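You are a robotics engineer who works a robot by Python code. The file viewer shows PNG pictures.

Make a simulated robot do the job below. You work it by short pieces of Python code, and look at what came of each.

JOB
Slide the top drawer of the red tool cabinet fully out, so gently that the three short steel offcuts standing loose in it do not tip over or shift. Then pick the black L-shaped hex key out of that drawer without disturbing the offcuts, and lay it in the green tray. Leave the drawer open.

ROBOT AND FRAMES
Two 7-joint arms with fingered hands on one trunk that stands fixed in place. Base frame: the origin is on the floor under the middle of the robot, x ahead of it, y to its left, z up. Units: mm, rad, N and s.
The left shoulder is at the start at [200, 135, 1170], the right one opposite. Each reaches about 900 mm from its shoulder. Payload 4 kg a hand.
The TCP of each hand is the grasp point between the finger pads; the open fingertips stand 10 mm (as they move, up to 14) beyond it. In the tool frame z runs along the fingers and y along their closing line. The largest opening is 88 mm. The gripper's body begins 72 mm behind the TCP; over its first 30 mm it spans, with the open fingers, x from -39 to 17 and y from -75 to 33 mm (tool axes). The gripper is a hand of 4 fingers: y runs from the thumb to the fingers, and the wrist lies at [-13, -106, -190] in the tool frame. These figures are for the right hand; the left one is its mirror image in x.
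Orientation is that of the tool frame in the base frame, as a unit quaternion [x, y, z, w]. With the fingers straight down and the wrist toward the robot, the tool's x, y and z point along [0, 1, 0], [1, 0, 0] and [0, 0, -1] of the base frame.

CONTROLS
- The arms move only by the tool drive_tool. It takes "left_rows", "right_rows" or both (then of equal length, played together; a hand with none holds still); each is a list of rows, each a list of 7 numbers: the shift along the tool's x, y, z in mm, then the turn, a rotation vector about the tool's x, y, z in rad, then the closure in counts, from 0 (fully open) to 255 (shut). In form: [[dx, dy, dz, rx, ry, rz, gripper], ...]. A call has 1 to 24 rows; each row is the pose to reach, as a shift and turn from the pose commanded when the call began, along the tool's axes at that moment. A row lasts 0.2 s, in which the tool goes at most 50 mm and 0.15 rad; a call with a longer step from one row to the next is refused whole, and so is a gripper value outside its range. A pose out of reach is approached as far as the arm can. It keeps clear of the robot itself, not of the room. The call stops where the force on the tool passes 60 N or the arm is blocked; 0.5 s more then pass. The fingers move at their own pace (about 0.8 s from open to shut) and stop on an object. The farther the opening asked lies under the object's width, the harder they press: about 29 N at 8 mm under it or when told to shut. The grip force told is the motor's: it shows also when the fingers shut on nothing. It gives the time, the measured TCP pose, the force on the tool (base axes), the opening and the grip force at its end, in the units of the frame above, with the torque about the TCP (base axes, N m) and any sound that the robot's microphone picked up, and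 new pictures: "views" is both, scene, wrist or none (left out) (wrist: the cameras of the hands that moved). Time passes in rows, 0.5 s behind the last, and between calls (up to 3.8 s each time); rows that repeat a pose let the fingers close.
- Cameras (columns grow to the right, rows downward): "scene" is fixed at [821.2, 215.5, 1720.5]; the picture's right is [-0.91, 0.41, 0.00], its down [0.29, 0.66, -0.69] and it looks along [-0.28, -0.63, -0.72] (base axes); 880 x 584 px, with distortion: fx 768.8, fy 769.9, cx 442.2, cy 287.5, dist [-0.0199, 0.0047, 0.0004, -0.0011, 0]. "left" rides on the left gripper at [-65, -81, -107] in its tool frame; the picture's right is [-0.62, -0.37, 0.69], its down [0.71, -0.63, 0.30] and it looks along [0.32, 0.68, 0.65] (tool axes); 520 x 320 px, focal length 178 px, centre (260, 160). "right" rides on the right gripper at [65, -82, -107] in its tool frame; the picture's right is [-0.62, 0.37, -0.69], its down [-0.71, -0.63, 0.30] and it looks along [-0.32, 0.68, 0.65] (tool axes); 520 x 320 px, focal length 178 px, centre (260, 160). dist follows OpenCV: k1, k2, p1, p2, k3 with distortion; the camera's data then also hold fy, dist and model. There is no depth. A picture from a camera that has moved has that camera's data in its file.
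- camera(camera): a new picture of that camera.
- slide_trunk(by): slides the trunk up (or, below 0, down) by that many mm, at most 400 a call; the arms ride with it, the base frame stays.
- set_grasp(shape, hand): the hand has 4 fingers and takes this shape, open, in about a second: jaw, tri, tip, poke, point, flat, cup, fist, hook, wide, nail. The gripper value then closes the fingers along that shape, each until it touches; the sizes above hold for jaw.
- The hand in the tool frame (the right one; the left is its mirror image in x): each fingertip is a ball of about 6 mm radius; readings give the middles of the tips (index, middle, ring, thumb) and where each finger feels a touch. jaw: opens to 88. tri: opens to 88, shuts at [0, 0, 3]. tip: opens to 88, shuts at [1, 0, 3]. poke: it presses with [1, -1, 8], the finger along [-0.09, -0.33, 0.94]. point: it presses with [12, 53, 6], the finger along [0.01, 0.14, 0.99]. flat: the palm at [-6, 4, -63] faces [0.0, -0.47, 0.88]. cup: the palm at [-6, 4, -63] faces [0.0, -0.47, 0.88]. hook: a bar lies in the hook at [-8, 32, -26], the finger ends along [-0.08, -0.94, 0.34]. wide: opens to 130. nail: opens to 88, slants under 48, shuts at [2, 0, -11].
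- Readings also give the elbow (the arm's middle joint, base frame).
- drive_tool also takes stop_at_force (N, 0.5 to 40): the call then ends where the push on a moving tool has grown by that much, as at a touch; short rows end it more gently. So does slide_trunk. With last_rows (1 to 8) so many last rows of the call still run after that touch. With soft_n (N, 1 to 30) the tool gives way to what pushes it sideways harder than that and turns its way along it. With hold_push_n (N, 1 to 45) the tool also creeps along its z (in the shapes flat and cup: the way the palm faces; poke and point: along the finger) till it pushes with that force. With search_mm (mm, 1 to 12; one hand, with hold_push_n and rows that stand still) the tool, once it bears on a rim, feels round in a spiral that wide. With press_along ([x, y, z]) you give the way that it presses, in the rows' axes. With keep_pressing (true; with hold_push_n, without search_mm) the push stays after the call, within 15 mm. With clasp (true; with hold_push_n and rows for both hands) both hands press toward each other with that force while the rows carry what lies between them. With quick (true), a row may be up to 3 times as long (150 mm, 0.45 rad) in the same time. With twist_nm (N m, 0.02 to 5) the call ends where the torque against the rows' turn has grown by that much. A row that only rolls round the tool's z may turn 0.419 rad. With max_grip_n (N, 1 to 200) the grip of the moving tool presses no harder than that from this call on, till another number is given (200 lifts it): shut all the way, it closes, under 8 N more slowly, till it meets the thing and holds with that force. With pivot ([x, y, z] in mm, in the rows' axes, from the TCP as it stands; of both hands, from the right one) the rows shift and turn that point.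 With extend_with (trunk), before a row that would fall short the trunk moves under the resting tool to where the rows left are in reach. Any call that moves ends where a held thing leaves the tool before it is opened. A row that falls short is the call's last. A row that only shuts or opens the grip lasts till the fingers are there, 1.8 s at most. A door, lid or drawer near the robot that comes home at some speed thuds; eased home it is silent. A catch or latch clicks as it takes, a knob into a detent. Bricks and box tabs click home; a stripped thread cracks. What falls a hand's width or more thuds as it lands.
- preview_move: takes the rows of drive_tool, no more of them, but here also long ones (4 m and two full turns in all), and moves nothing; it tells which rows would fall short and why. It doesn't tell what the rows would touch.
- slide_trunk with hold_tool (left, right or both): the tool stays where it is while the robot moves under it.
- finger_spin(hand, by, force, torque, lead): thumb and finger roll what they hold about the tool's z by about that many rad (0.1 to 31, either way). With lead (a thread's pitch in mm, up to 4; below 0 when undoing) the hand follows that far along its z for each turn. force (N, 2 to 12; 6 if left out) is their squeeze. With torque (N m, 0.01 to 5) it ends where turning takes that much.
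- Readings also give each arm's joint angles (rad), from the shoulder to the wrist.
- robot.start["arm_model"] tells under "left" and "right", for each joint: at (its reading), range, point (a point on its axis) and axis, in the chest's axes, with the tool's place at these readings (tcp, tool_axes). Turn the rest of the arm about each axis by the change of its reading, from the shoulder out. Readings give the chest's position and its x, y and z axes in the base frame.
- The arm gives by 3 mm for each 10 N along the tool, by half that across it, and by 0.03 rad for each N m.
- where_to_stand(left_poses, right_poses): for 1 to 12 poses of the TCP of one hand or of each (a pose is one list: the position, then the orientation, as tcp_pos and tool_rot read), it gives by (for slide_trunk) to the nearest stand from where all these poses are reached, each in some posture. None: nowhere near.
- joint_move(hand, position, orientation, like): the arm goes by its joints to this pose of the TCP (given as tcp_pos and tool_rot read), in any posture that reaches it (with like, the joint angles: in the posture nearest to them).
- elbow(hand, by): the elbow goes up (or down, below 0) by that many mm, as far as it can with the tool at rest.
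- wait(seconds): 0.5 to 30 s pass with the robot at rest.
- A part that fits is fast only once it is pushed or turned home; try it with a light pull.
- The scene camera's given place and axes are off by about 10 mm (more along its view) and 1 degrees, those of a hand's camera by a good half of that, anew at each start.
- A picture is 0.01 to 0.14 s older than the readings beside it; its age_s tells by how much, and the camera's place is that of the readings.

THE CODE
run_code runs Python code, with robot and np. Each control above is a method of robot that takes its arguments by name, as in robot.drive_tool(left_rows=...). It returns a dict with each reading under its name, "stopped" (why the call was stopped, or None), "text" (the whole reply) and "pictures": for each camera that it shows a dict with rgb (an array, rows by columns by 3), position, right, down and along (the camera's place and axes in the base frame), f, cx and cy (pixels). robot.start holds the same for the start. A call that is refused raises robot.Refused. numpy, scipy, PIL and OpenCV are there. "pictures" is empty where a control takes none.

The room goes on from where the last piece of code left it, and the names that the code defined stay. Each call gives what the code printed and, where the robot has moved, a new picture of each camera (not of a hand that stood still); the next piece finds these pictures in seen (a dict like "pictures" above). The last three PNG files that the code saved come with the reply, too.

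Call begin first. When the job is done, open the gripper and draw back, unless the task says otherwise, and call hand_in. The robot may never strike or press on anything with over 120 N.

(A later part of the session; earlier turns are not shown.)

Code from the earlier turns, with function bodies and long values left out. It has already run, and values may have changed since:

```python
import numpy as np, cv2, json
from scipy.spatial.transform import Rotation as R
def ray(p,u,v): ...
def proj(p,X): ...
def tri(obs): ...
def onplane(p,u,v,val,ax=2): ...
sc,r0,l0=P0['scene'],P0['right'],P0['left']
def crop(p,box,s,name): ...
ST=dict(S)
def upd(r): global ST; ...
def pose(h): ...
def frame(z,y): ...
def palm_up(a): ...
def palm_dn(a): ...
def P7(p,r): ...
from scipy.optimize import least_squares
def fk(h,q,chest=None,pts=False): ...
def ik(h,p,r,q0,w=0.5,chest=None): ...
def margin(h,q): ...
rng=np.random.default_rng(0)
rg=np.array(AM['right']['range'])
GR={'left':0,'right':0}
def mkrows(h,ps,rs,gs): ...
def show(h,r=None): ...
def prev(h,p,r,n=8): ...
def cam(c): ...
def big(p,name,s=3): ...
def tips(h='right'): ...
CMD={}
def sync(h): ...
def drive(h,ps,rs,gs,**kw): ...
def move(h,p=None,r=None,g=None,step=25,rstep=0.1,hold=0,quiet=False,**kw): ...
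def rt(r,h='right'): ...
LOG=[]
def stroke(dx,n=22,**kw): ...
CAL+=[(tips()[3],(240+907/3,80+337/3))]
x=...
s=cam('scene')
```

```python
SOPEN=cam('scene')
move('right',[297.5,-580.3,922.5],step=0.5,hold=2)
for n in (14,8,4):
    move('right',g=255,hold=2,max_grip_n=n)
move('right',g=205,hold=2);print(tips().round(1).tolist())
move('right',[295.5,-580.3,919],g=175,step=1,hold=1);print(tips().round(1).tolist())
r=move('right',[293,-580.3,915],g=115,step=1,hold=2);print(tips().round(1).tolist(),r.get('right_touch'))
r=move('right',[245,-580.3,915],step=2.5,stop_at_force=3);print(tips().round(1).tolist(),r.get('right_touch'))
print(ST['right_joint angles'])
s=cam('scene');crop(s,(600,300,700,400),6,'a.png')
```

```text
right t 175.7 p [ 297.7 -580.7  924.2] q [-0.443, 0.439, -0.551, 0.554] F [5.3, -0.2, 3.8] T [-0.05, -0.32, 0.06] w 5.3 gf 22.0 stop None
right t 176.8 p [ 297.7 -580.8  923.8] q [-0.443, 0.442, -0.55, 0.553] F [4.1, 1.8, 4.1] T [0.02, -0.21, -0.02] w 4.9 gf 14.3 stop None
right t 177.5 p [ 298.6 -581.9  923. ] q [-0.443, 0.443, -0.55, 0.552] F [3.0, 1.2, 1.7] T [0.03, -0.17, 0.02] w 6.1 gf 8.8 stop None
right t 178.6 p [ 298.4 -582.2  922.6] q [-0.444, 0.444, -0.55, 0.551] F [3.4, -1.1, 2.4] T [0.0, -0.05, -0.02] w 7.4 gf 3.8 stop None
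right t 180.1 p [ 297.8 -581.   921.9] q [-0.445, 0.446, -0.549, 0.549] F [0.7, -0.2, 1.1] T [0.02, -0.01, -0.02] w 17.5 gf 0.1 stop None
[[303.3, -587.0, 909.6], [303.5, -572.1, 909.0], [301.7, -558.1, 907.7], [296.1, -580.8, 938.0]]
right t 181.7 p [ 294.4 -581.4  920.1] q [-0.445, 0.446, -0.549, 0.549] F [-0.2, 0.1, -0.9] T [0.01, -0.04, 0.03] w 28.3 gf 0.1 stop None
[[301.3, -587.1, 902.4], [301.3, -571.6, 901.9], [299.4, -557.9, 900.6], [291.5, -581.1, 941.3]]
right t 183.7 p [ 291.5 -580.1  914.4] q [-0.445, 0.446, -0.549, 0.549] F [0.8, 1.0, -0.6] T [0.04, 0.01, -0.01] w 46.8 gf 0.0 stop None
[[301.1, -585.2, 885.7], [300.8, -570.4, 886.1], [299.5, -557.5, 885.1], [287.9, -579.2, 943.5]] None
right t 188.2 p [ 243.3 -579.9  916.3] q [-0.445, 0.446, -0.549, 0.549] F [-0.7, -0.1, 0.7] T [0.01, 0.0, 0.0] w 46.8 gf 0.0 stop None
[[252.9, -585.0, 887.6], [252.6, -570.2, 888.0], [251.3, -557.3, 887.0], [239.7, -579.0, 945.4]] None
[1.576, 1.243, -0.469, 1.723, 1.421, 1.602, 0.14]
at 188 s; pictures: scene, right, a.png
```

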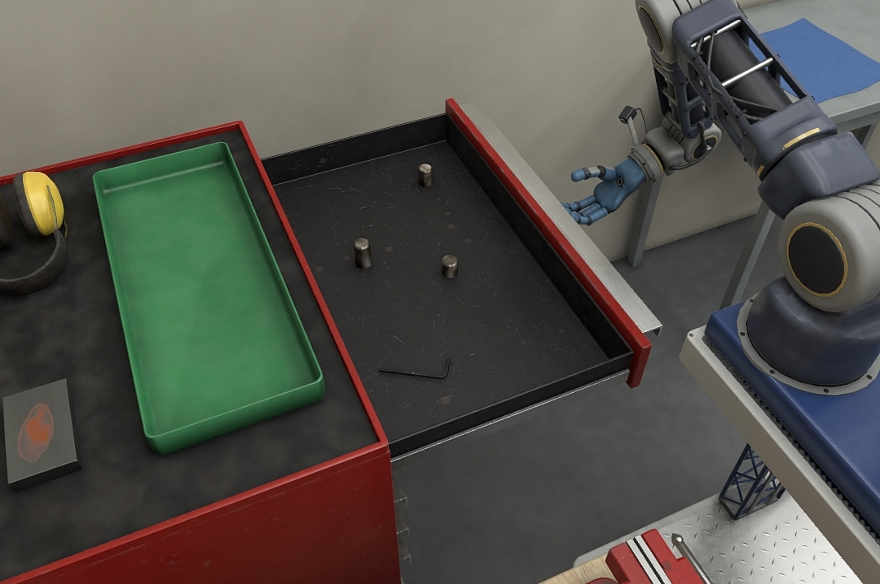

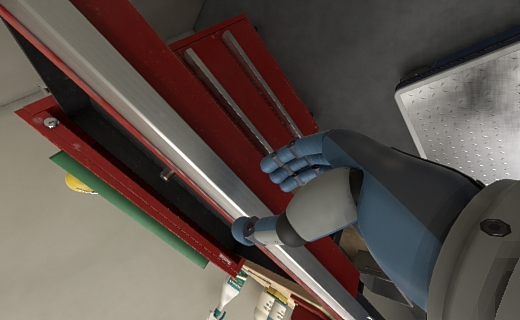

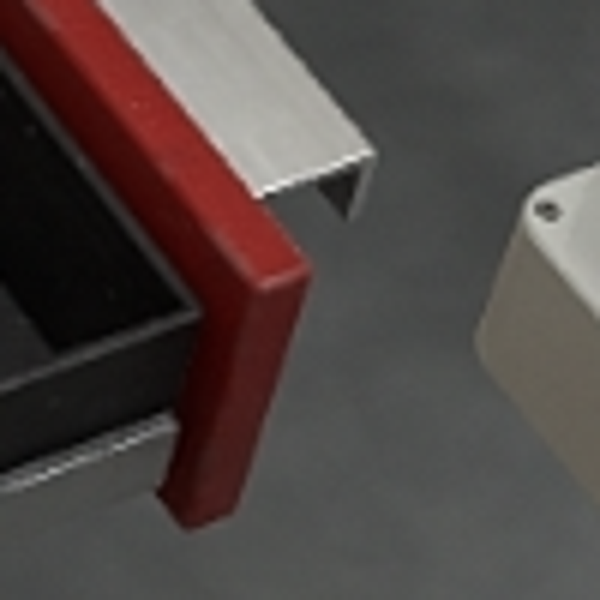

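```python
move('right',[232,-580,915],step=6)
move('right',[232,-580,1080],step=15)
X=np.array([c[0] for c in CAL]);U=np.array([c[1] for c in CAL])-0.5
def adj(p,v):
    q=dict(p);M=R.from_rotvec(v[3:6]).as_matrix()
    q['position']=np.array(p['position'])+v[:3]
    A=np.array([p['right'],p['down'],p['along']]);u,_,vt=np.linalg.svd(A);A=u@vt
    for k,a in zip(('right','down','along'),A): q[k]=M@a
    return q
def f(v): return np.r_[((proj(adj(sc,v),X)-U)/0.8).ravel(),v[:3]/10,v[3:]/0.015]
so=least_squares(f,np.zeros(6));VS=so.x;print(VS[:3],np.degrees(VS[3:]));SC=adj(sc,VS);print((proj(SC,X)-U).round(1).tolist())
def sp(u,v,z): return onplane(SC,u-.5,v-.5,z)
print('handle corner closed',sp(803/2,843/2,928),'open',sp(600+374/6,300+152/6,928),'far',sp(240+710/3,80+68/3,928))
print('cab corners',sp(772/2,886/2,977),sp(484/2,242/2,977))
for z in (850,856,862):
    print(z,'key',[sp(240+u/3,80+v/3,z+2).tolist() for u,v in [(418,872),(620,893),(626,837)]],'floor corner',sp(240+619/3,80+181/3,z))
    print('  cuts',[sp(240+u/3,80+v/3,z).tolist() for u,v in [(557,305),(371,551),(630,577)]])
print('front panel top',sp(240+1235/3,80+793/3,932),sp(240+637/3,80+55/3,932))
a=np.clip(SOPEN['rgb'].astype(float)*2.5,0,255).astype(np.uint8)
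crop({'rgb':a},(365,340,465,400),12,'a.png')
```

```text
right t 189.2 p [ 231.3 -580.2  915.8] q [-0.445, 0.445, -0.549, 0.55] F [0.5, -0.9, 0.7] T [0.0, 0.02, -0.02] w 46.8 gf 0.1 stop None
right t 191.9 p [ 237.9 -579.3 1079.7] q [-0.445, 0.445, -0.549, 0.55] F [-0.5, 0.4, -0.3] T [-0.01, 0.02, 0.0] w 46.8 gf 0.1 stop None
[  0.12 -12.73 -14.35] [ 0.91 -0.04  0.16]
[[-0.3, -0.3], [-0.7, -1.1], [0.9, -0.1], [0.3, -0.5], [0.6, 0.6], [-0.0, 0.2], [0.7, -0.8], [-0.6, -0.4], [-0.2, 0.9], [-0.9, 1.8], [0.2, -0.7], [0.1, 0.4]]
handle corner closed [ 655.9 -280.7  928. ] open [ 282.4 -281.   928. ] far [ 283.5 -850.3  928. ]
cab corners [ 692.1 -231.4  977. ] [ 690.6 -888.2  977. ]
850 key [[637.1, -417.0, 852.0], [556.8, -368.8, 852.0], [541.1, -397.1, 852.0]] floor corner [ 335.  -866.5  850. ]
  cuts [[417.4, -770.7, 850.0], [585.6, -623.6, 850.0], [469.2, -552.2, 850.0]]
856 key [[638.4, -412.6, 858.0], [558.7, -364.8, 858.0], [543.1, -392.9, 858.0]] floor corner [ 338.4 -859.   856. ]
  cuts [[420.2, -763.9, 856.0], [587.2, -617.8, 856.0], [471.7, -546.9, 856.0]]
862 key [[639.7, -408.3, 864.0], [560.5, -360.8, 864.0], [545.1, -388.7, 864.0]] floor corner [ 341.8 -851.5  862. ]
  cuts [[423.1, -757.1, 862.0], [588.9, -612.0, 862.0], [474.1, -541.6, 862.0]]
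front panel top [ 316.7 -257.2  932. ] [ 320.4 -874.5  932. ]
at 192 s; pictures: scene, right, a.png
```

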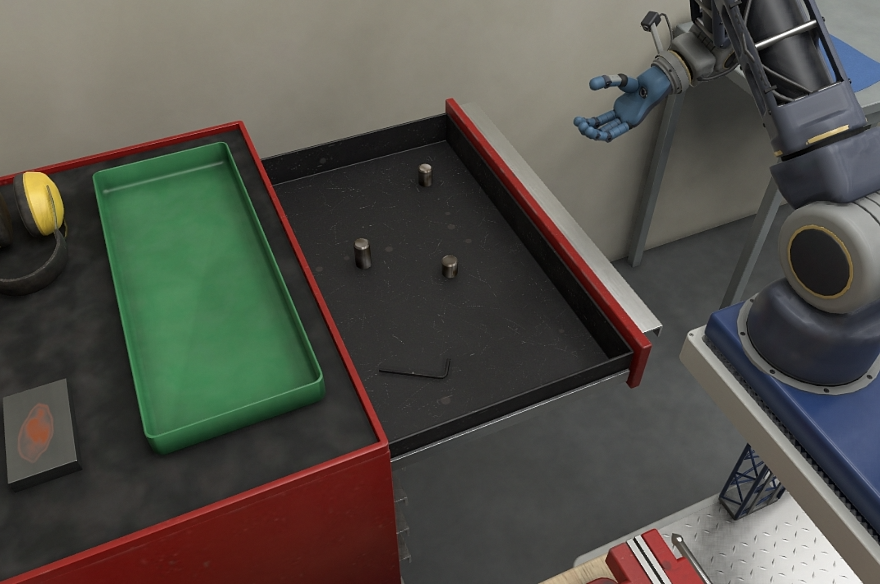

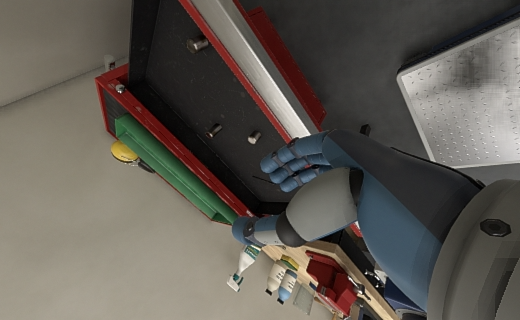

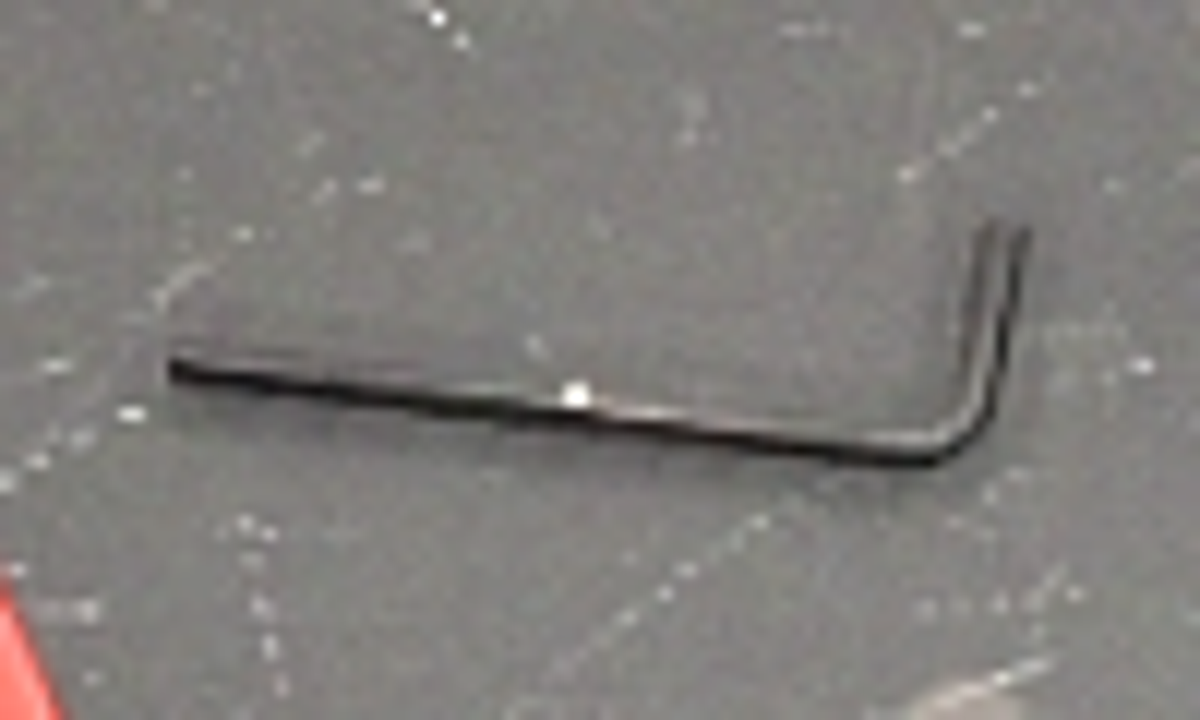

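```python
def down(yaw,tilt=0):
    return R.from_euler('z',yaw,degrees=True)*palm_dn(90-tilt)
print('chest plate corner',sp(686,333,1000),sp(686,333,1020))
print('tray',[sp(u/2,v/2,1004).tolist() for u,v in [(641,762),(297,872),(452,285),(187,350)]])
G=np.array([588,-385,850.]);sol=[]
for i in range(40):
    q,e=ik('right',G,down(59),rng.uniform(rg[:,0],rg[:,1]))
    if e<1:
        qq=q;mm=margin('right',q);em=0
        for p,yw in (((588,-385,950),59),((588,-385,1080),59),((700,-450,1080),45),((830,-540,1080),30),((830,-540,970),30)):
            qq,e=ik('right',np.array(p,float),down(yw),qq);mm=min(mm,margin('right',qq));em=max(em,e)
        sol.append((mm,em,q,qq))
for mm,em,q,qq in sorted(sol,key=lambda s:-s[0])[:14]:
    print(round(mm,2),round(em,1),q,fk('right',q,pts=True)[2][3].round(),qq,fk('right',qq,pts=True)[2][3].round())
print(ST['right_joint angles'])
```

```text
chest plate corner [ 313.1 -214.7 1000. ] [ 327.5 -202.9 1020. ]
tray [[735.5, -319.6, 1004.0], [924.2, -324.0, 1004.0], [731.1, -802.3, 1004.0], [924.7, -801.8, 1004.0]]
0.18 33.7 [ 1.06  1.09  0.37  1.69  0.48  0.65 -2.3 ] [ 376. -421. 1307.] [ 0.72  1.49  0.13  0.22  0.51  1.2  -1.37] [ 474. -371. 1165.]
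0.18 33.7 [ 0.4   1.14 -0.54  1.7   1.34  1.18 -2.8 ] [ 505. -287. 1292.] [ 0.65  1.5  -0.6   0.22  1.25  1.26 -1.43] [ 474. -371. 1165.]
0.18 33.7 [ 0.78  1.05 -0.02  1.7   0.93  0.84 -2.61] [ 435. -367. 1320.] [ 0.69  1.49 -0.17  0.22  0.82  1.22 -1.4 ] [ 474. -371. 1164.]
0.18 33.8 [ 0.34  1.18 -0.64  1.69 -1.73 -1.26  0.32] [ 517. -270. 1280.] [ 0.63  1.52 -0.81  0.22 -1.67 -1.29  1.71] [ 474. -371. 1165.]
0.18 33.8 [ 0.38  1.16 -0.58  1.69 -1.77 -1.22  0.33] [ 511. -280. 1287.] [ 0.64  1.51 -0.76  0.22 -1.73 -1.28  1.71] [ 474. -371. 1165.]
0.18 33.8 [ 0.31  1.21 -0.69  1.69 -1.7  -1.3   0.32] [ 523. -262. 1273.] [ 0.63  1.52 -0.86  0.22 -1.63 -1.29  1.71] [ 474. -371. 1165.]
0.18 33.8 [ 0.43  1.13 -0.51  1.69 -1.82 -1.16  0.35] [ 501. -292. 1295.] [ 0.64  1.51 -0.69  0.22 -1.8  -1.27  1.71] [ 474. -371. 1164.]
0.18 33.8 [ 0.13  1.39 -0.98  1.69 -1.48 -1.58  0.31] [ 550. -214. 1217.] [ 0.62  1.54 -1.09  0.22 -1.4  -1.32  1.71] [ 474. -371. 1165.]
0.18 33.8 [ 0.47  1.11 -0.44  1.69 -1.88 -1.11  0.37] [ 492. -303. 1302.] [ 0.65  1.51 -0.62  0.22 -1.87 -1.27  1.71] [ 474. -371. 1164.]
0.18 33.8 [ 0.46  1.12 -0.46  1.69 -1.86 -1.13  0.36] [ 496. -299. 1300.] [ 0.65  1.51 -0.65  0.22 -1.84 -1.27  1.71] [ 474. -371. 1164.]
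0.18 33.8 [ 1.03  1.08  0.33  1.69 -2.61 -0.67  0.81] [ 382. -416. 1309.] [ 0.72  1.49  0.07  0.22 -2.57 -1.2   1.76] [ 474. -371. 1164.]
0.18 33.8 [ 0.65  1.06 -0.19  1.69 -2.06 -0.94  0.45] [ 459. -342. 1316.] [ 0.67  1.49 -0.35  0.22 -2.15 -1.24  1.73] [ 474. -371. 1164.]
0.18 33.8 [ 0.69  1.05 -0.14  1.69 -2.1  -0.91  0.47] [ 452. -349. 1318.] [ 0.68  1.49 -0.3   0.22 -2.19 -1.23  1.73] [ 474. -371. 1164.]
0.18 33.7 [ 1.23  1.18  0.62  1.69  0.06  0.6  -1.97] [ 335. -452. 1282.] [ 0.75  1.5   0.44  0.22  0.19  1.19 -1.34] [ 474. -371. 1164.]
[1.501, 0.867, -0.602, 1.869, 1.283, 1.709, 0.332]
at 192 s; pictures: none, as the robot has not moved
```

```python
qg=np.array([0.85,1.05,0.08,1.7,0.82,0.78,-2.54])
for p,yw in (((815,-430,970),0),((815,-430,970),-20),((815,-430,970),20),((815,-430,970),59),((825,-480,970),0),((825,-480,970),-20)):
    q,e=ik('right',np.array(p,float),down(yw),qg);print(p,yw,q,round(e,1))
move('right',[260,-580,1150],step=15)
q0=np.array(ST['right_joint angles'])
q1,e=ik('right',np.array([420,-500,1150.]),down(35),np.array([1.3,0.5,-0.1,1.9,0.7,1.0,-2.0]));print(q1,e)
for t in np.linspace(0,1,9):
    p,r,J=fk('right',q0+(q1-q0)*t,pts=True);print(p.round(),(p+r.apply([65,-82,-107])).round(),J[3].round(),J[5].round())
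```

```text
(815, -430, 970) 0 [ 0.44  1.01 -0.19  1.25  1.05  0.52 -1.34] 0.0
(815, -430, 970) -20 [ 0.27  1.   -0.38  1.34  1.15  0.36 -1.03] 0.0
(815, -430, 970) 20 [ 0.53  1.09 -0.1   1.07  0.91  0.77 -1.52] 0.0
(815, -430, 970) 59 [ 0.6   1.49  0.03  0.22  0.61  1.49 -1.7 ] 7.6
(825, -480, 970) 0 [ 0.5   1.12 -0.23  1.01  0.96  0.65 -1.23] 0.0
(825, -480, 970) -20 [ 0.34  1.09 -0.42  1.14  1.06  0.47 -0.93] 0.0
right t 193.4 p [ 263.9 -580.9 1152.3] q [-0.445, 0.446, -0.549, 0.55] F [-0.6, 0.0, 0.2] T [-0.01, 0.01, -0.01] w 46.8 gf 0.1 stop None
[ 1.26  0.4   0.01  1.77  0.64  1.26 -2.16] 0.00037348473045961916
[ 263. -580. 1153.] [ 141. -645. 1211.] [ 215. -388. 1430.] [  55. -568. 1217.]
[ 293. -559. 1156.] [ 192. -631. 1238.] [ 221. -379. 1438.] [  88. -580. 1225.]
[ 318. -537. 1156.] [ 236. -605. 1261.] [ 227. -369. 1446.] [ 123. -590. 1236.]
[ 338. -517. 1154.] [ 269. -570. 1276.] [ 232. -359. 1454.] [ 159. -597. 1249.]
[ 353. -501. 1150.] [ 290. -534. 1282.] [ 237. -348. 1461.] [ 196. -599. 1264.]
[ 366. -492. 1145.] [ 300. -504. 1279.] [ 241. -337. 1469.] [ 232. -598. 1281.]
[ 380. -490. 1143.] [ 304. -486. 1272.] [ 245. -325. 1476.] [ 269. -593. 1299.]
[ 397. -494. 1144.] [ 307. -483. 1263.] [ 249. -313. 1483.] [ 305. -584. 1319.]
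[ 420. -500. 1150.] [ 316. -494. 1257.] [ 252. -300. 1489.] [ 340. -571. 1340.]
at 193 s; pictures: scene, right
```

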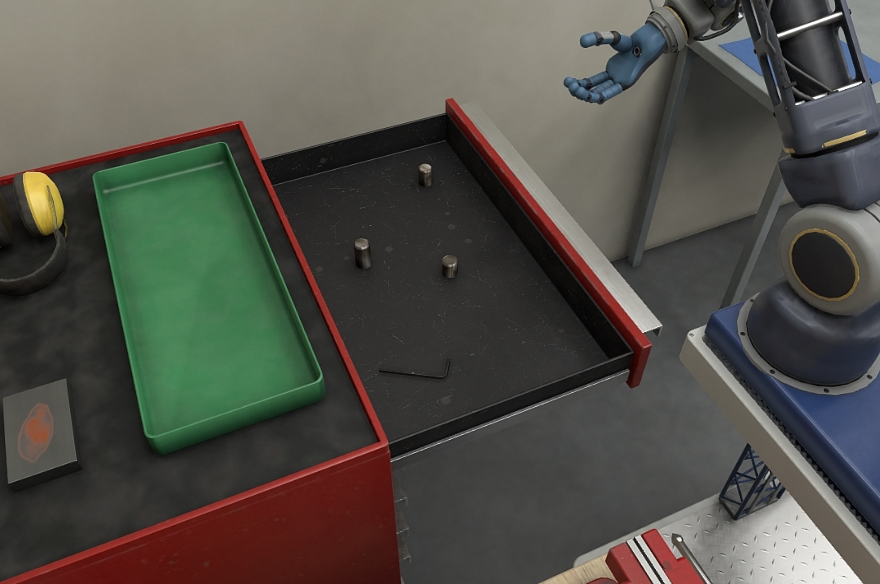

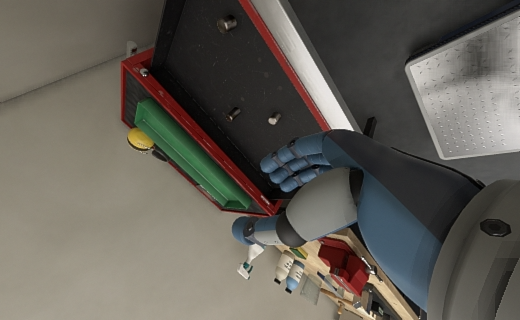

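```python
r=upd(robot.joint_move(hand='right',position=[420,-500,1150],orientation=list(map(float,down(35).as_quat())),like=list(map(float,q1))))
CMD['right']=(np.array([420,-500,1150.]),down(35));show('right')
r=upd(robot.set_grasp(shape='nail',hand='right'));GR['right']=0;print(ST['right_fingertips'])
for g in (150,205):
    move('right',g=g,hold=3,max_grip_n=5);print(ST['right_fingertips'])
prev('right',[588,-385,1000],down(59))
move('right',[588,-385,1000],down(59),step=18)
print(ST['right_joint angles'],ST['right_fingertips'])
def bright(p,k=2.2): return {'rgb':np.clip(255*(p['rgb']/255.)**(1/k),0,255).astype(np.uint8)}
rA=cam('right');sA=cam('scene');TA=tips();big(bright(rA,1.6),'b.png');crop(bright(sA,1.5),(330,200,530,400),6,'a.png')
```

```text
right t 197.2 p [ 421.3 -499.7 1149.5] q [0.462, 0.887, 0.0, 0.001] F [0.0, 0.7, 0.2] T [0.0, -0.02, 0.0] w 46.8 gf 0.0 stop None
[[0.7, 48.2, 3.3], [-8.3, -2.4, -36.9], [-21.2, -6.0, -42.5], [-0.2, -49.6, 0.7]]
right t 199.7 p [ 421.4 -499.7 1149.8] q [0.462, 0.887, 0.0, 0.0] F [0.5, -0.7, 0.0] T [0.04, 0.02, 0.0] w 35.6 gf 0.0 stop None
[[0.6, 23.2, -11.2], [-7.7, -3.3, -40.4], [-21.1, -6.6, -45.4], [0.8, -24.8, -9.7]]
right t 201.5 p [ 421.4 -499.7 1149.8] q [0.462, 0.887, 0.0, 0.0] F [-0.4, -0.4, 0.6] T [0.02, 0.0, -0.01] w 17.9 gf 0.0 stop None
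[[1.8, 14.3, -11.4], [-7.7, -3.3, -40.4], [-21.1, -5.9, -47.0], [2.5, -16.6, -10.5]]
every row is in reach
right fingertips at the last pose, as now bent (base frame): [[593.0, -371.0, 1011.0], [592.0, -392.0, 1040.0], [601.0, -401.0, 1047.0], [577.0, -398.0, 1011.0]]
right t 204.9 p [ 589.5 -384.3  999.6] q [0.267, 0.964, 0.0, -0.002] F [0.6, -0.4, -0.1] T [-0.02, 0.01, -0.01] w 17.9 gf 0.0 stop None
[0.913, 0.717, 0.169, 1.77, 0.651, 0.942, -2.269] [[1.8, 14.3, -11.4], [-7.7, -3.3, -40.4], [-21.1, -5.9, -47.0], [2.5, -16.6, -10.5]]
at 205 s; pictures: scene, right, b.png, a.png
```

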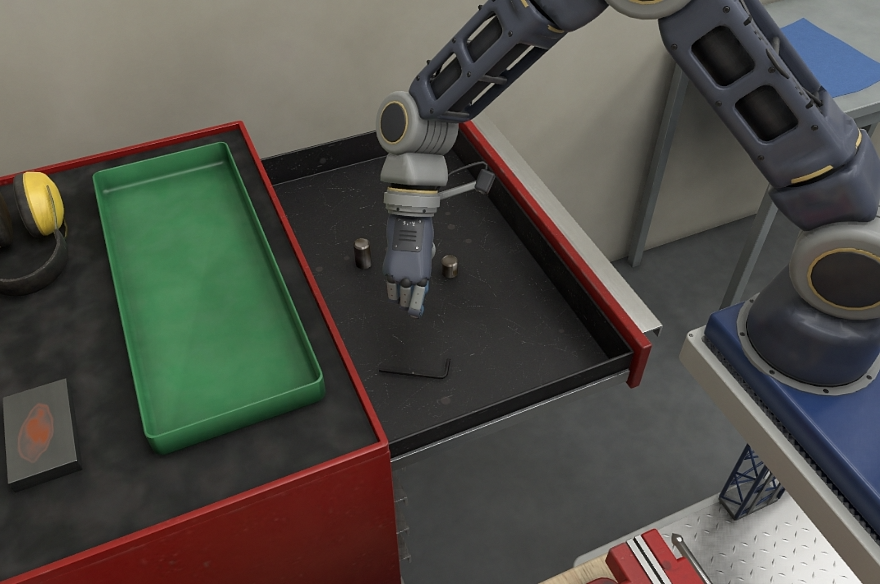

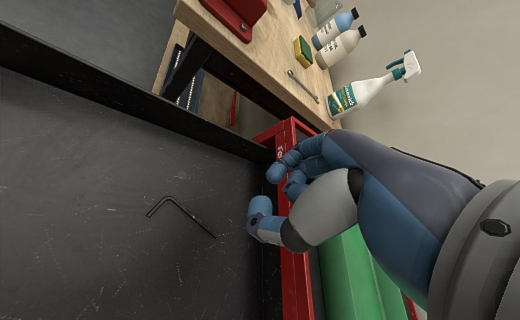

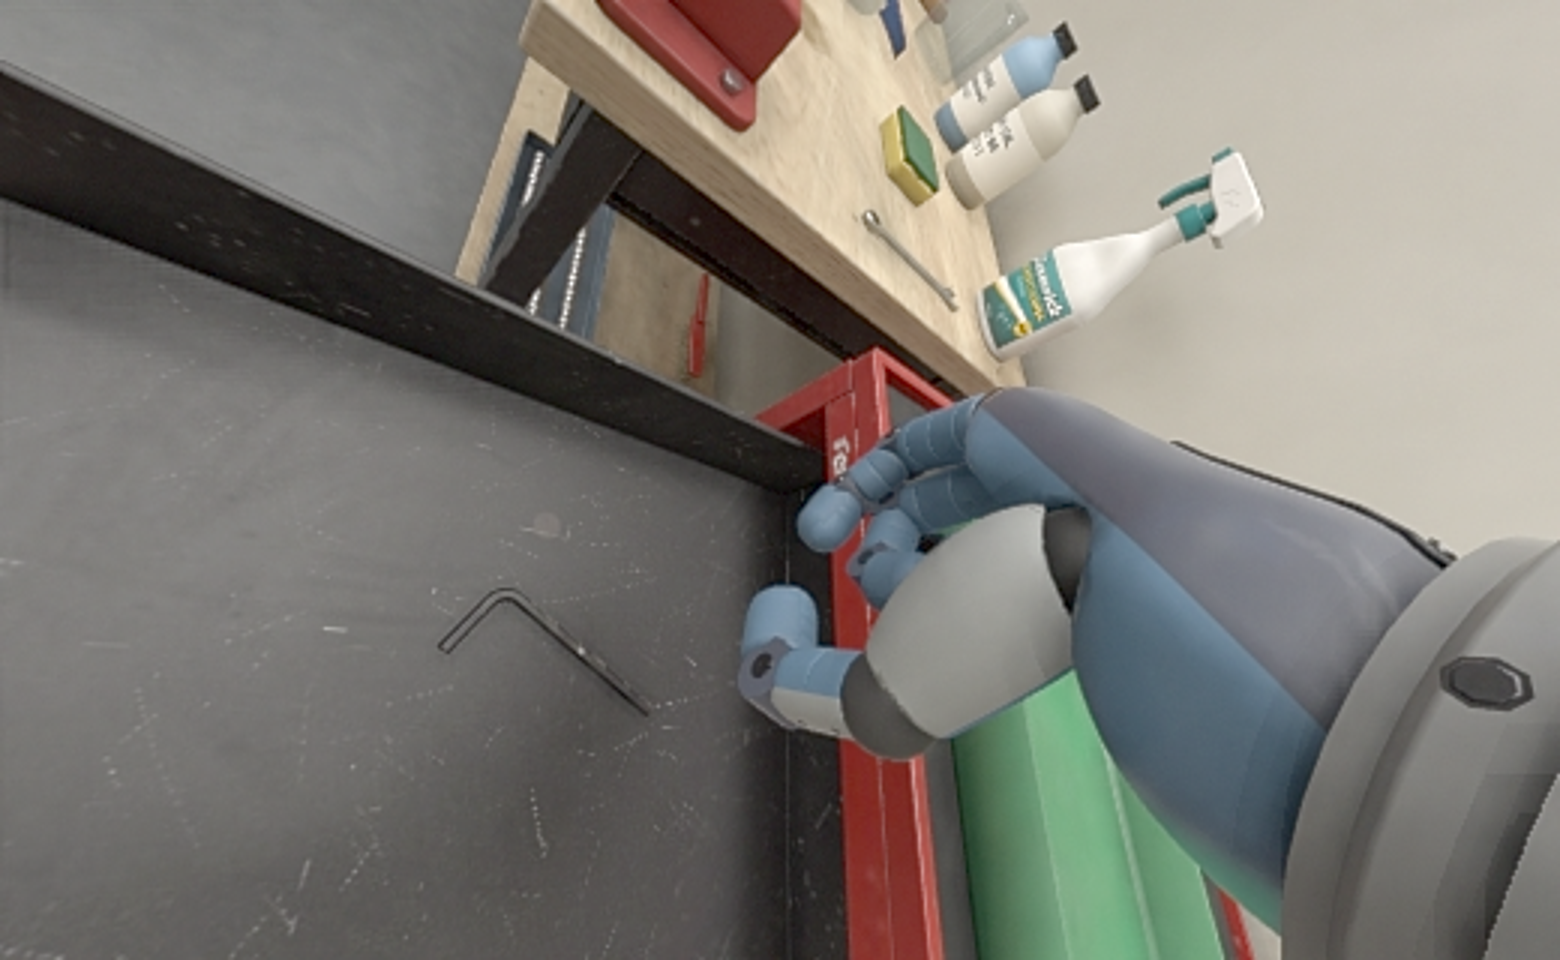

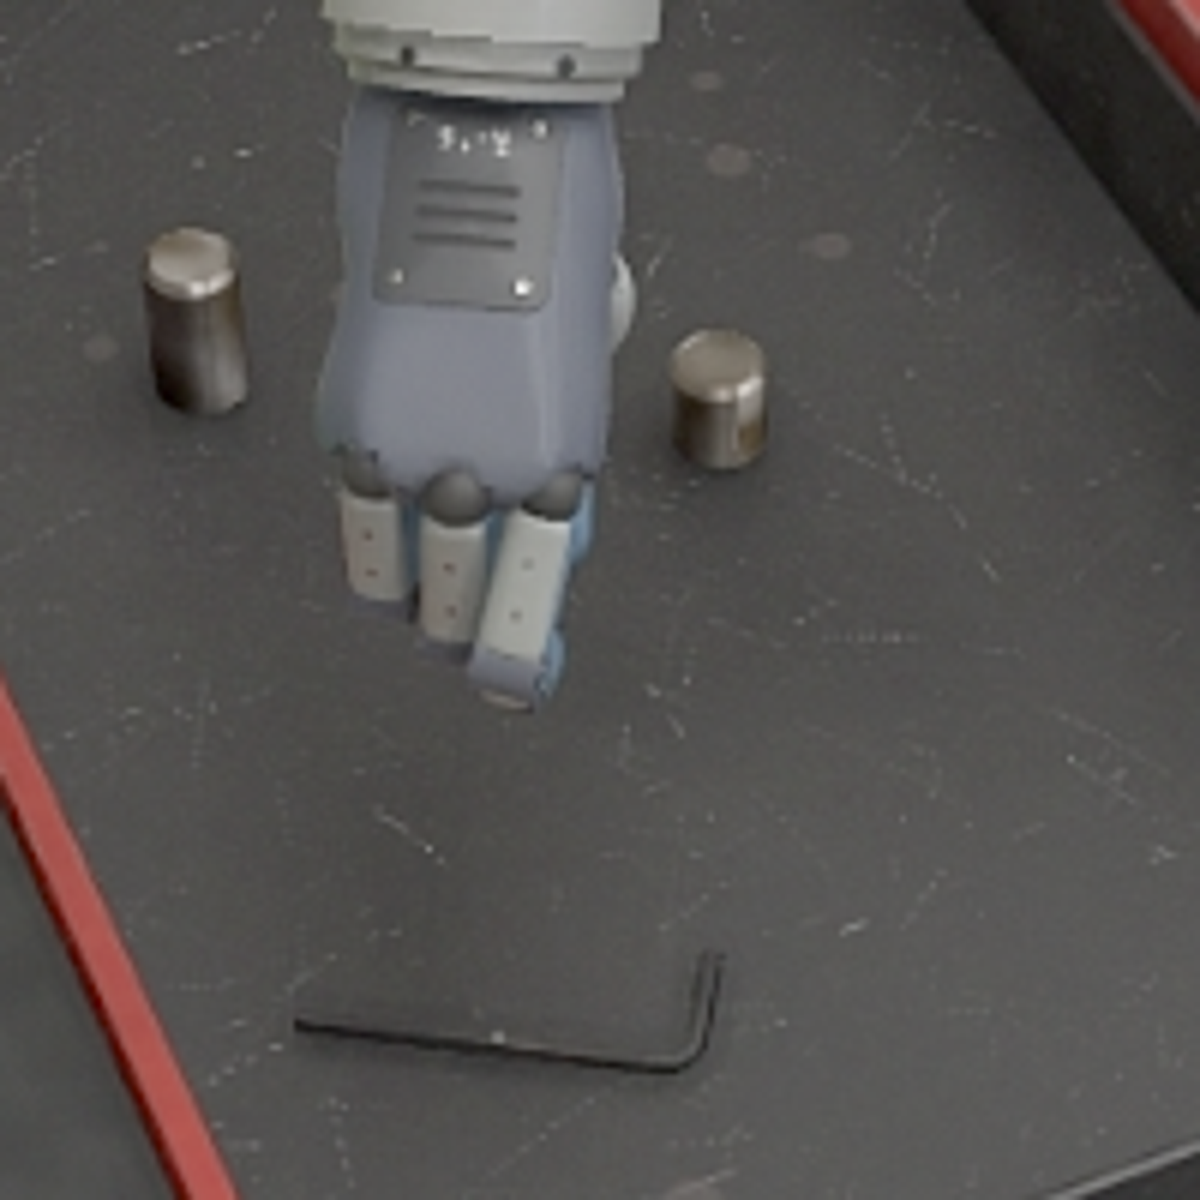

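```python
KS=[(365+170/12-.5,340+362/12-.5),(365+975/12-.5,340+450/12-.5),(365+1008/12-.5,340+228/12-.5)]
KA=[(648/3,714/3),(505/3,588/3),(443/3,648/3)]
for a,b in zip(KS,KA): print(tri([(SC,*a),(rA,*b)]))
print('tips in hand cam',proj(rA,TA)*3)
move('right',[588,-385,905],down(59),step=8,stop_at_force=3)
rB=cam('right');sB=cam('scene');TB=tips();big(bright(rB,1.6),'b.png');crop(bright(sB,1.5),(350,280,490,400),8,'a.png')
print(TB,ST['right_joint angles'])
```

```text
(array([ 639. , -414.8,  857.9]), [1.2, 1.2])
(array([ 561.5, -365.5,  859.9]), [2.4, 2.4])
(array([ 544.5, -392.3,  860. ]), [1.5, 1.5])
tips in hand cam [[813.33 527.31]
 [907.42 578.54]
 [962.89 621.3 ]
 [766.75 615.7 ]]
right t 209.2 p [ 589.8 -385.5  904.9] q [0.268, 0.963, -0.001, -0.002] F [0.4, 0.6, 0.2] T [0.02, 0.0, 0.02] w 17.9 gf 0.2 stop None
[[ 595.7  -372.32  916.26]
 [ 594.87 -392.27  945.28]
 [ 605.03 -401.41  951.85]
 [ 579.13 -398.41  915.46]] [0.935, 0.923, 0.201, 1.744, 0.675, 0.787, -2.384]
at 209 s; pictures: scene, right, b.png, a.png
```

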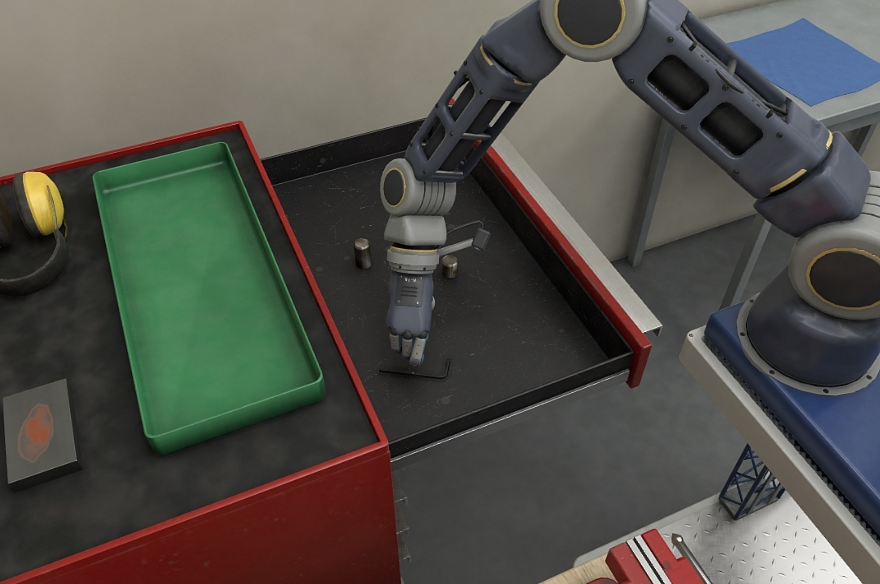

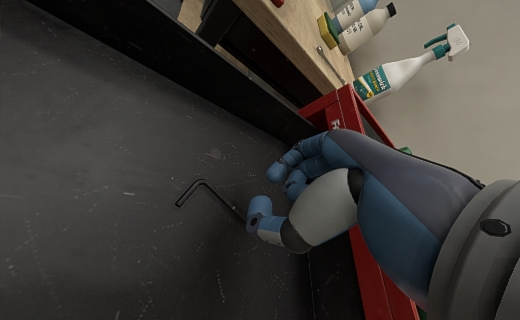

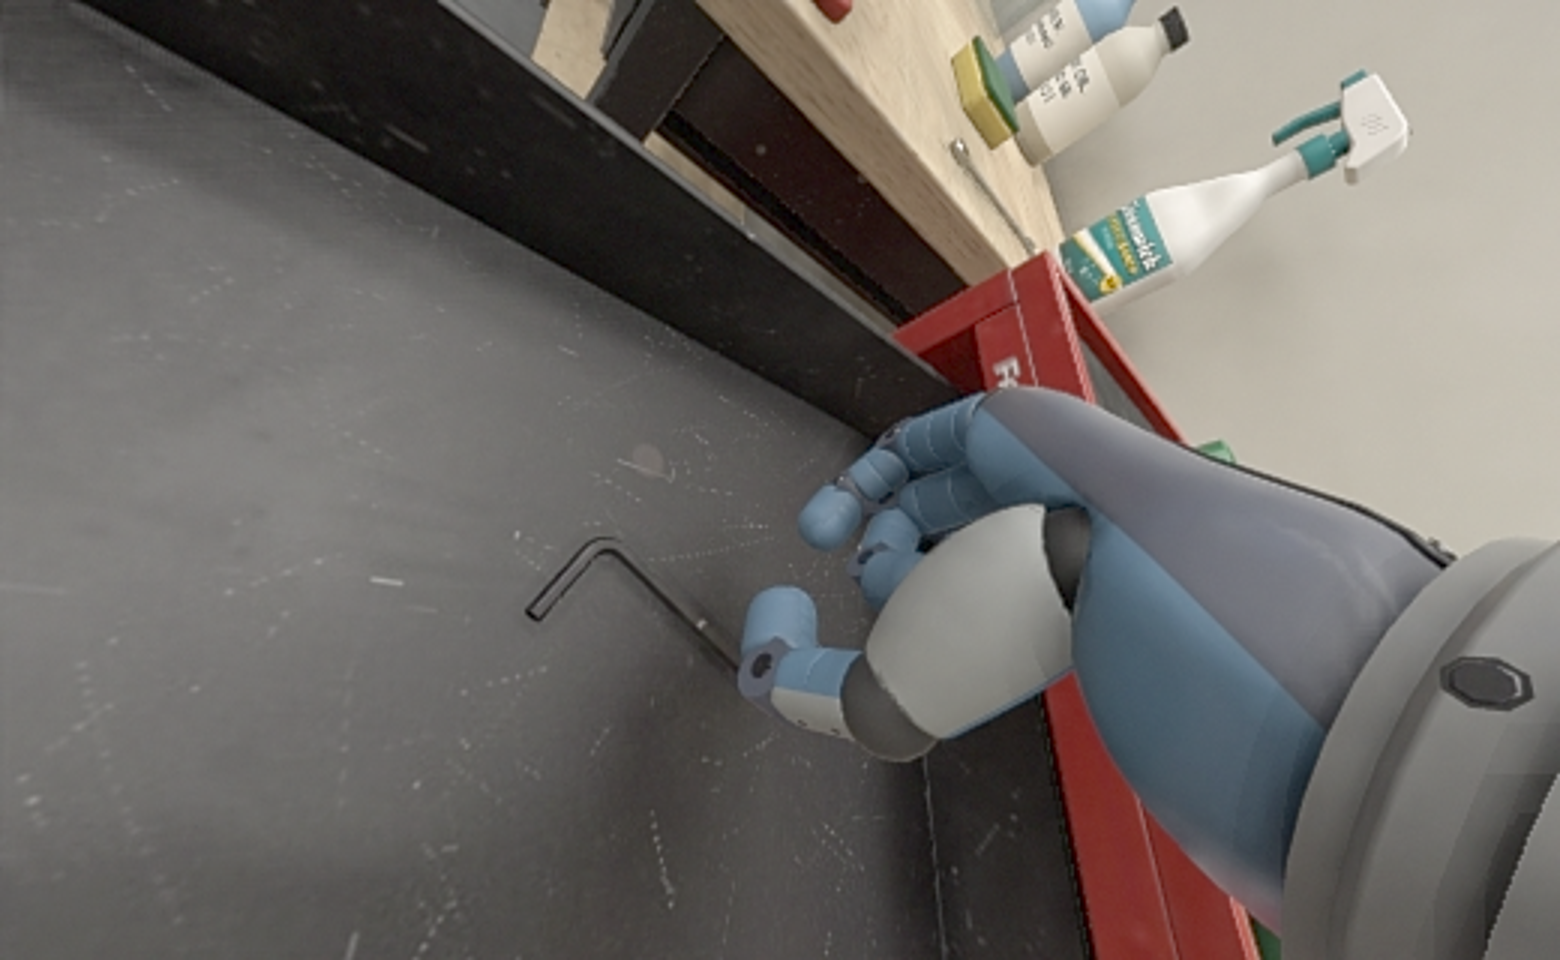

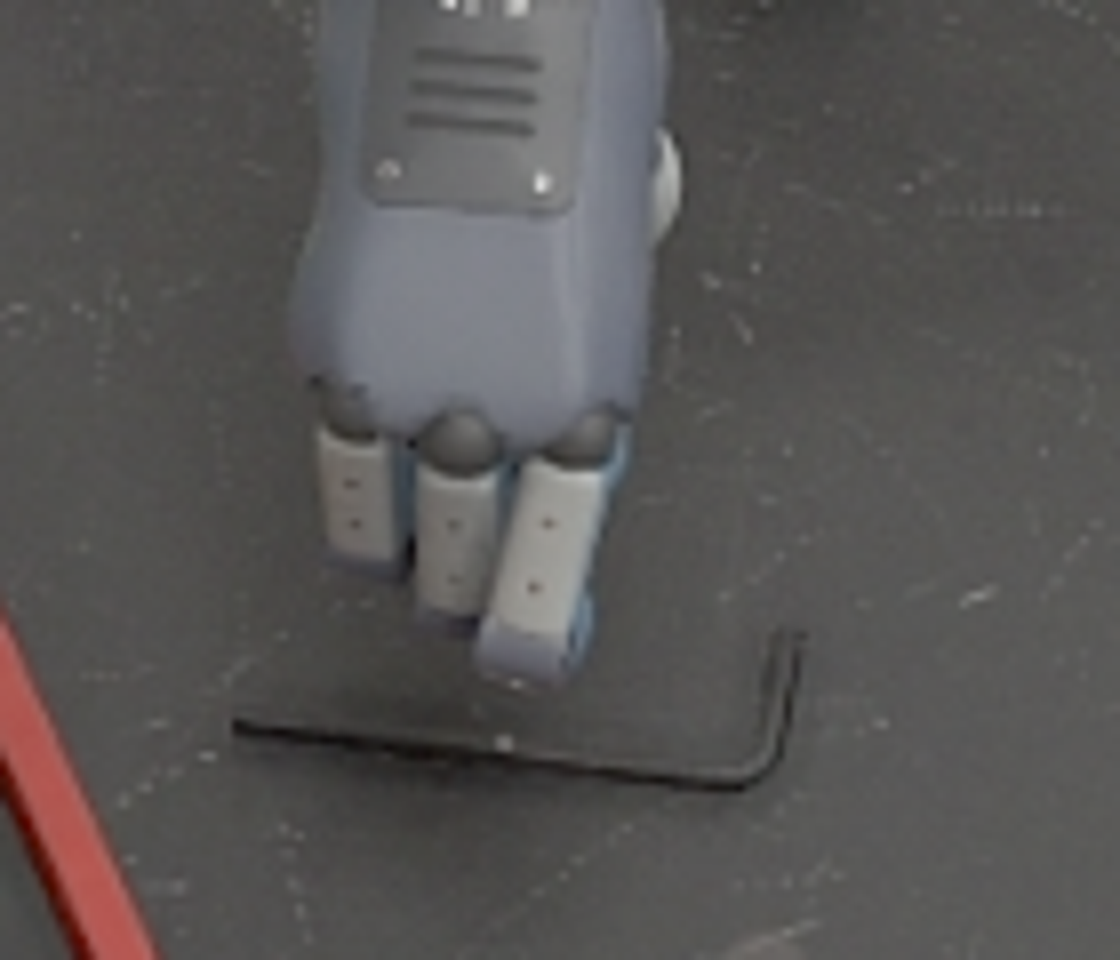

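```python
def adjh(p,v):
    q=dict(p);A=np.array([p['right'],p['down'],p['along']]);u,_,vt=np.linalg.svd(A);A=u@vt
    q['position']=np.array(p['position'])+A.T@v[:3]
    A2=R.from_rotvec(v[3:6]).as_matrix()@A
    q['right'],q['down'],q['along']=A2
    return q
feat={'long':[('S',KS[0]),('A',(648/3,714/3))],
 'short':[('S',KS[2]),('A',(443/3,648/3)),('B',(531/3,614/3))],
 'dot':[('S',(365+575/12-.5,340+394/12-.5)),('A',(581/3,650/3)),('B',(701/3,624/3))],
 'bend':[('S',(365+962/12-.5,340+435/12-.5)),('A',(507/3,594/3)),('B',(604/3,543/3))],
 'stain':[('S',(240+617/3-.5,80+962/3-.5)),('A',(546/3,524/3)),('B',(648/3,459/3))],
 'scr':[('S',(365+1143/12-.5,340+364/12-.5)),('A',(435/3,592/3)),('B',(517/3,536/3))],
 'scr2':[('S',(330+851/6-.5,200+927/6-.5)),('A',(334/3,630/3)),('B',(386/3,581/3))]}
names=list(feat)
def f(v):
    C={'S':adj(sc,VS+v[6:12]),'A':adjh(rA,v[:6]),'B':adjh(rB,v[:6])};res=[v[:3]/5,v[3:6]/0.01]
    w=VS+v[6:12];res+=[((proj(C['S'],X)-U)/0.8).ravel(),w[:3]/10,w[3:]/0.015]
    for i,n in enumerate(names):
        for c,uv in feat[n]: res.append((proj(C[c],v[12+3*i:15+3*i])[0]-uv)/0.6)
    res.append(((proj(C['B'],TB[[0,3]])-np.array([[826,523],[781,615]])/3)/1.0).ravel())
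    return np.concatenate(res)
v0=np.r_[np.zeros(12),np.tile([590,-380,858.],len(names))]
so=least_squares(f,v0);v=so.x;VH=v[:6];print(VH[:3],np.degrees(VH[3:]),np.abs(so.fun).max())
KP={n:v[12+3*i:15+3*i] for i,n in enumerate(names)};print(KP)
CB=adjh(rB,VH);CA=adjh(rA,VH)
zk=KP['short'][2]
a=onplane(CB,625/3,555/3,zk);b=onplane(CB,735/3,660/3,zk);c=onplane(CA,530/3,607/3,zk);d=onplane(CA,645/3,710/3,zk);print(a,b,c,d)
crop(bright(rB,1.6),(165,165,290,240),10,'b.png')
```

```text
[-5.53  0.42 -1.23] [ 0.23 -0.02  0.15] 2.2945071769722247
{'long': array([ 637.27, -417.74,  852.55]), 'short': array([ 541.91, -395.09,  854.85]), 'dot': array([ 597.36, -391.71,  856.83]), 'bend': array([ 559.99, -370.69,  855.08]), 'stain': array([ 573.48, -335.25,  851.48]), 'scr': array([ 534.95, -373.43,  851.59]), 'scr2': array([ 507.64, -391.35,  851.93])}
[ 567.6 -373.2  854.9] [ 614.5 -402.2  854.9] [ 571.7 -375.   854.9] [ 634.  -416.   854.9]
at 209 s; pictures: b.png
```

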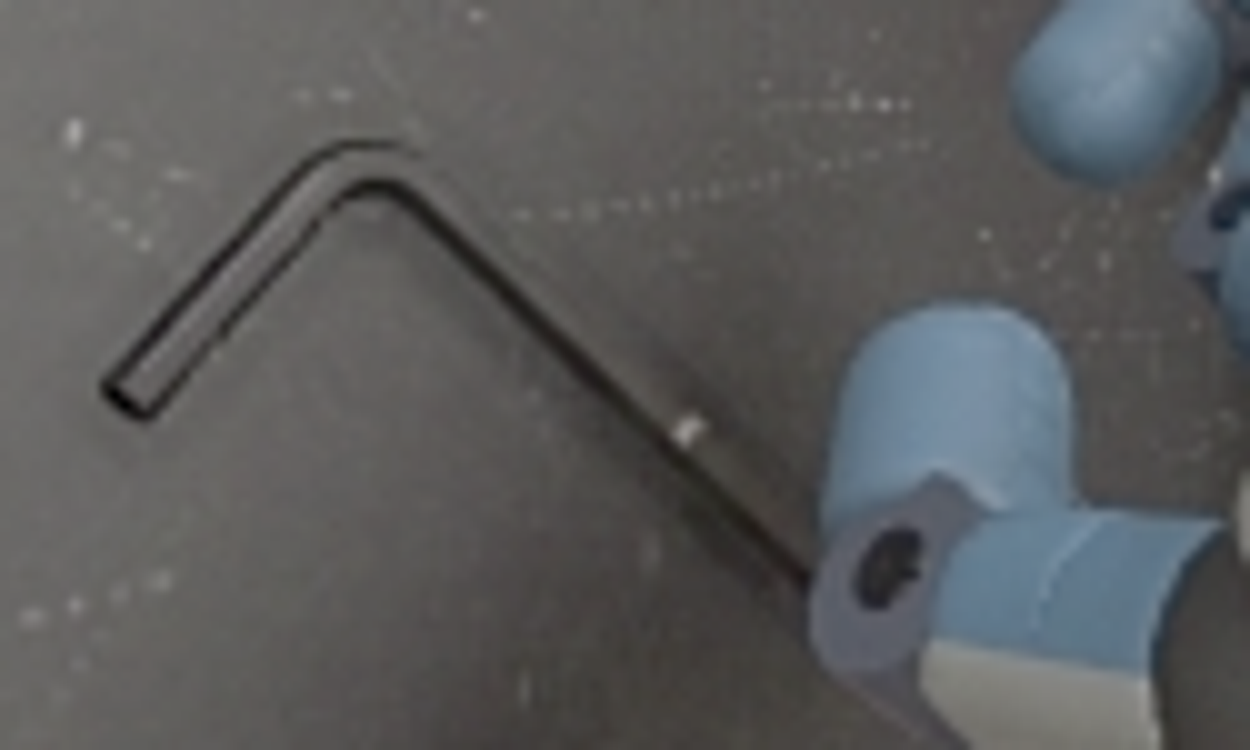

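```python
move('right',[588,-385,857],down(58.5),step=3,stop_at_force=3)
rC=cam('right');sC=cam('scene');TC=tips();print(TC,(TC[0]+TC[3])/2)
crop(bright(rC,1.6),(190,140,320,260),9,'b.png');crop(bright(sC,1.5),(350,290,490,410),8,'a.png')
print((proj(adjh(rC,VH),[KP['dot'],KP['bend'],(TC[0]+TC[3])/2*[1,1,0]+[0,0,854.5]])-[190,140])*9)
```

```text
right t 212.9 p [ 587.6 -385.2  856.9] q [0.271, 0.963, 0.0, -0.003] F [0.6, -0.4, -0.3] T [0.02, 0.02, 0.03] w 17.9 gf 0.1 stop None
[[ 593.59 -372.08  868.29]
 [ 592.68 -392.1   897.26]
 [ 602.8  -401.31  903.79]
 [ 576.87 -398.08  867.44]] [ 585.23 -385.08  867.86]
[[717.11 545.34]
 [394.26 244.09]
 [605.92 459.45]]
at 213 s; pictures: scene, right, b.png, a.png
```

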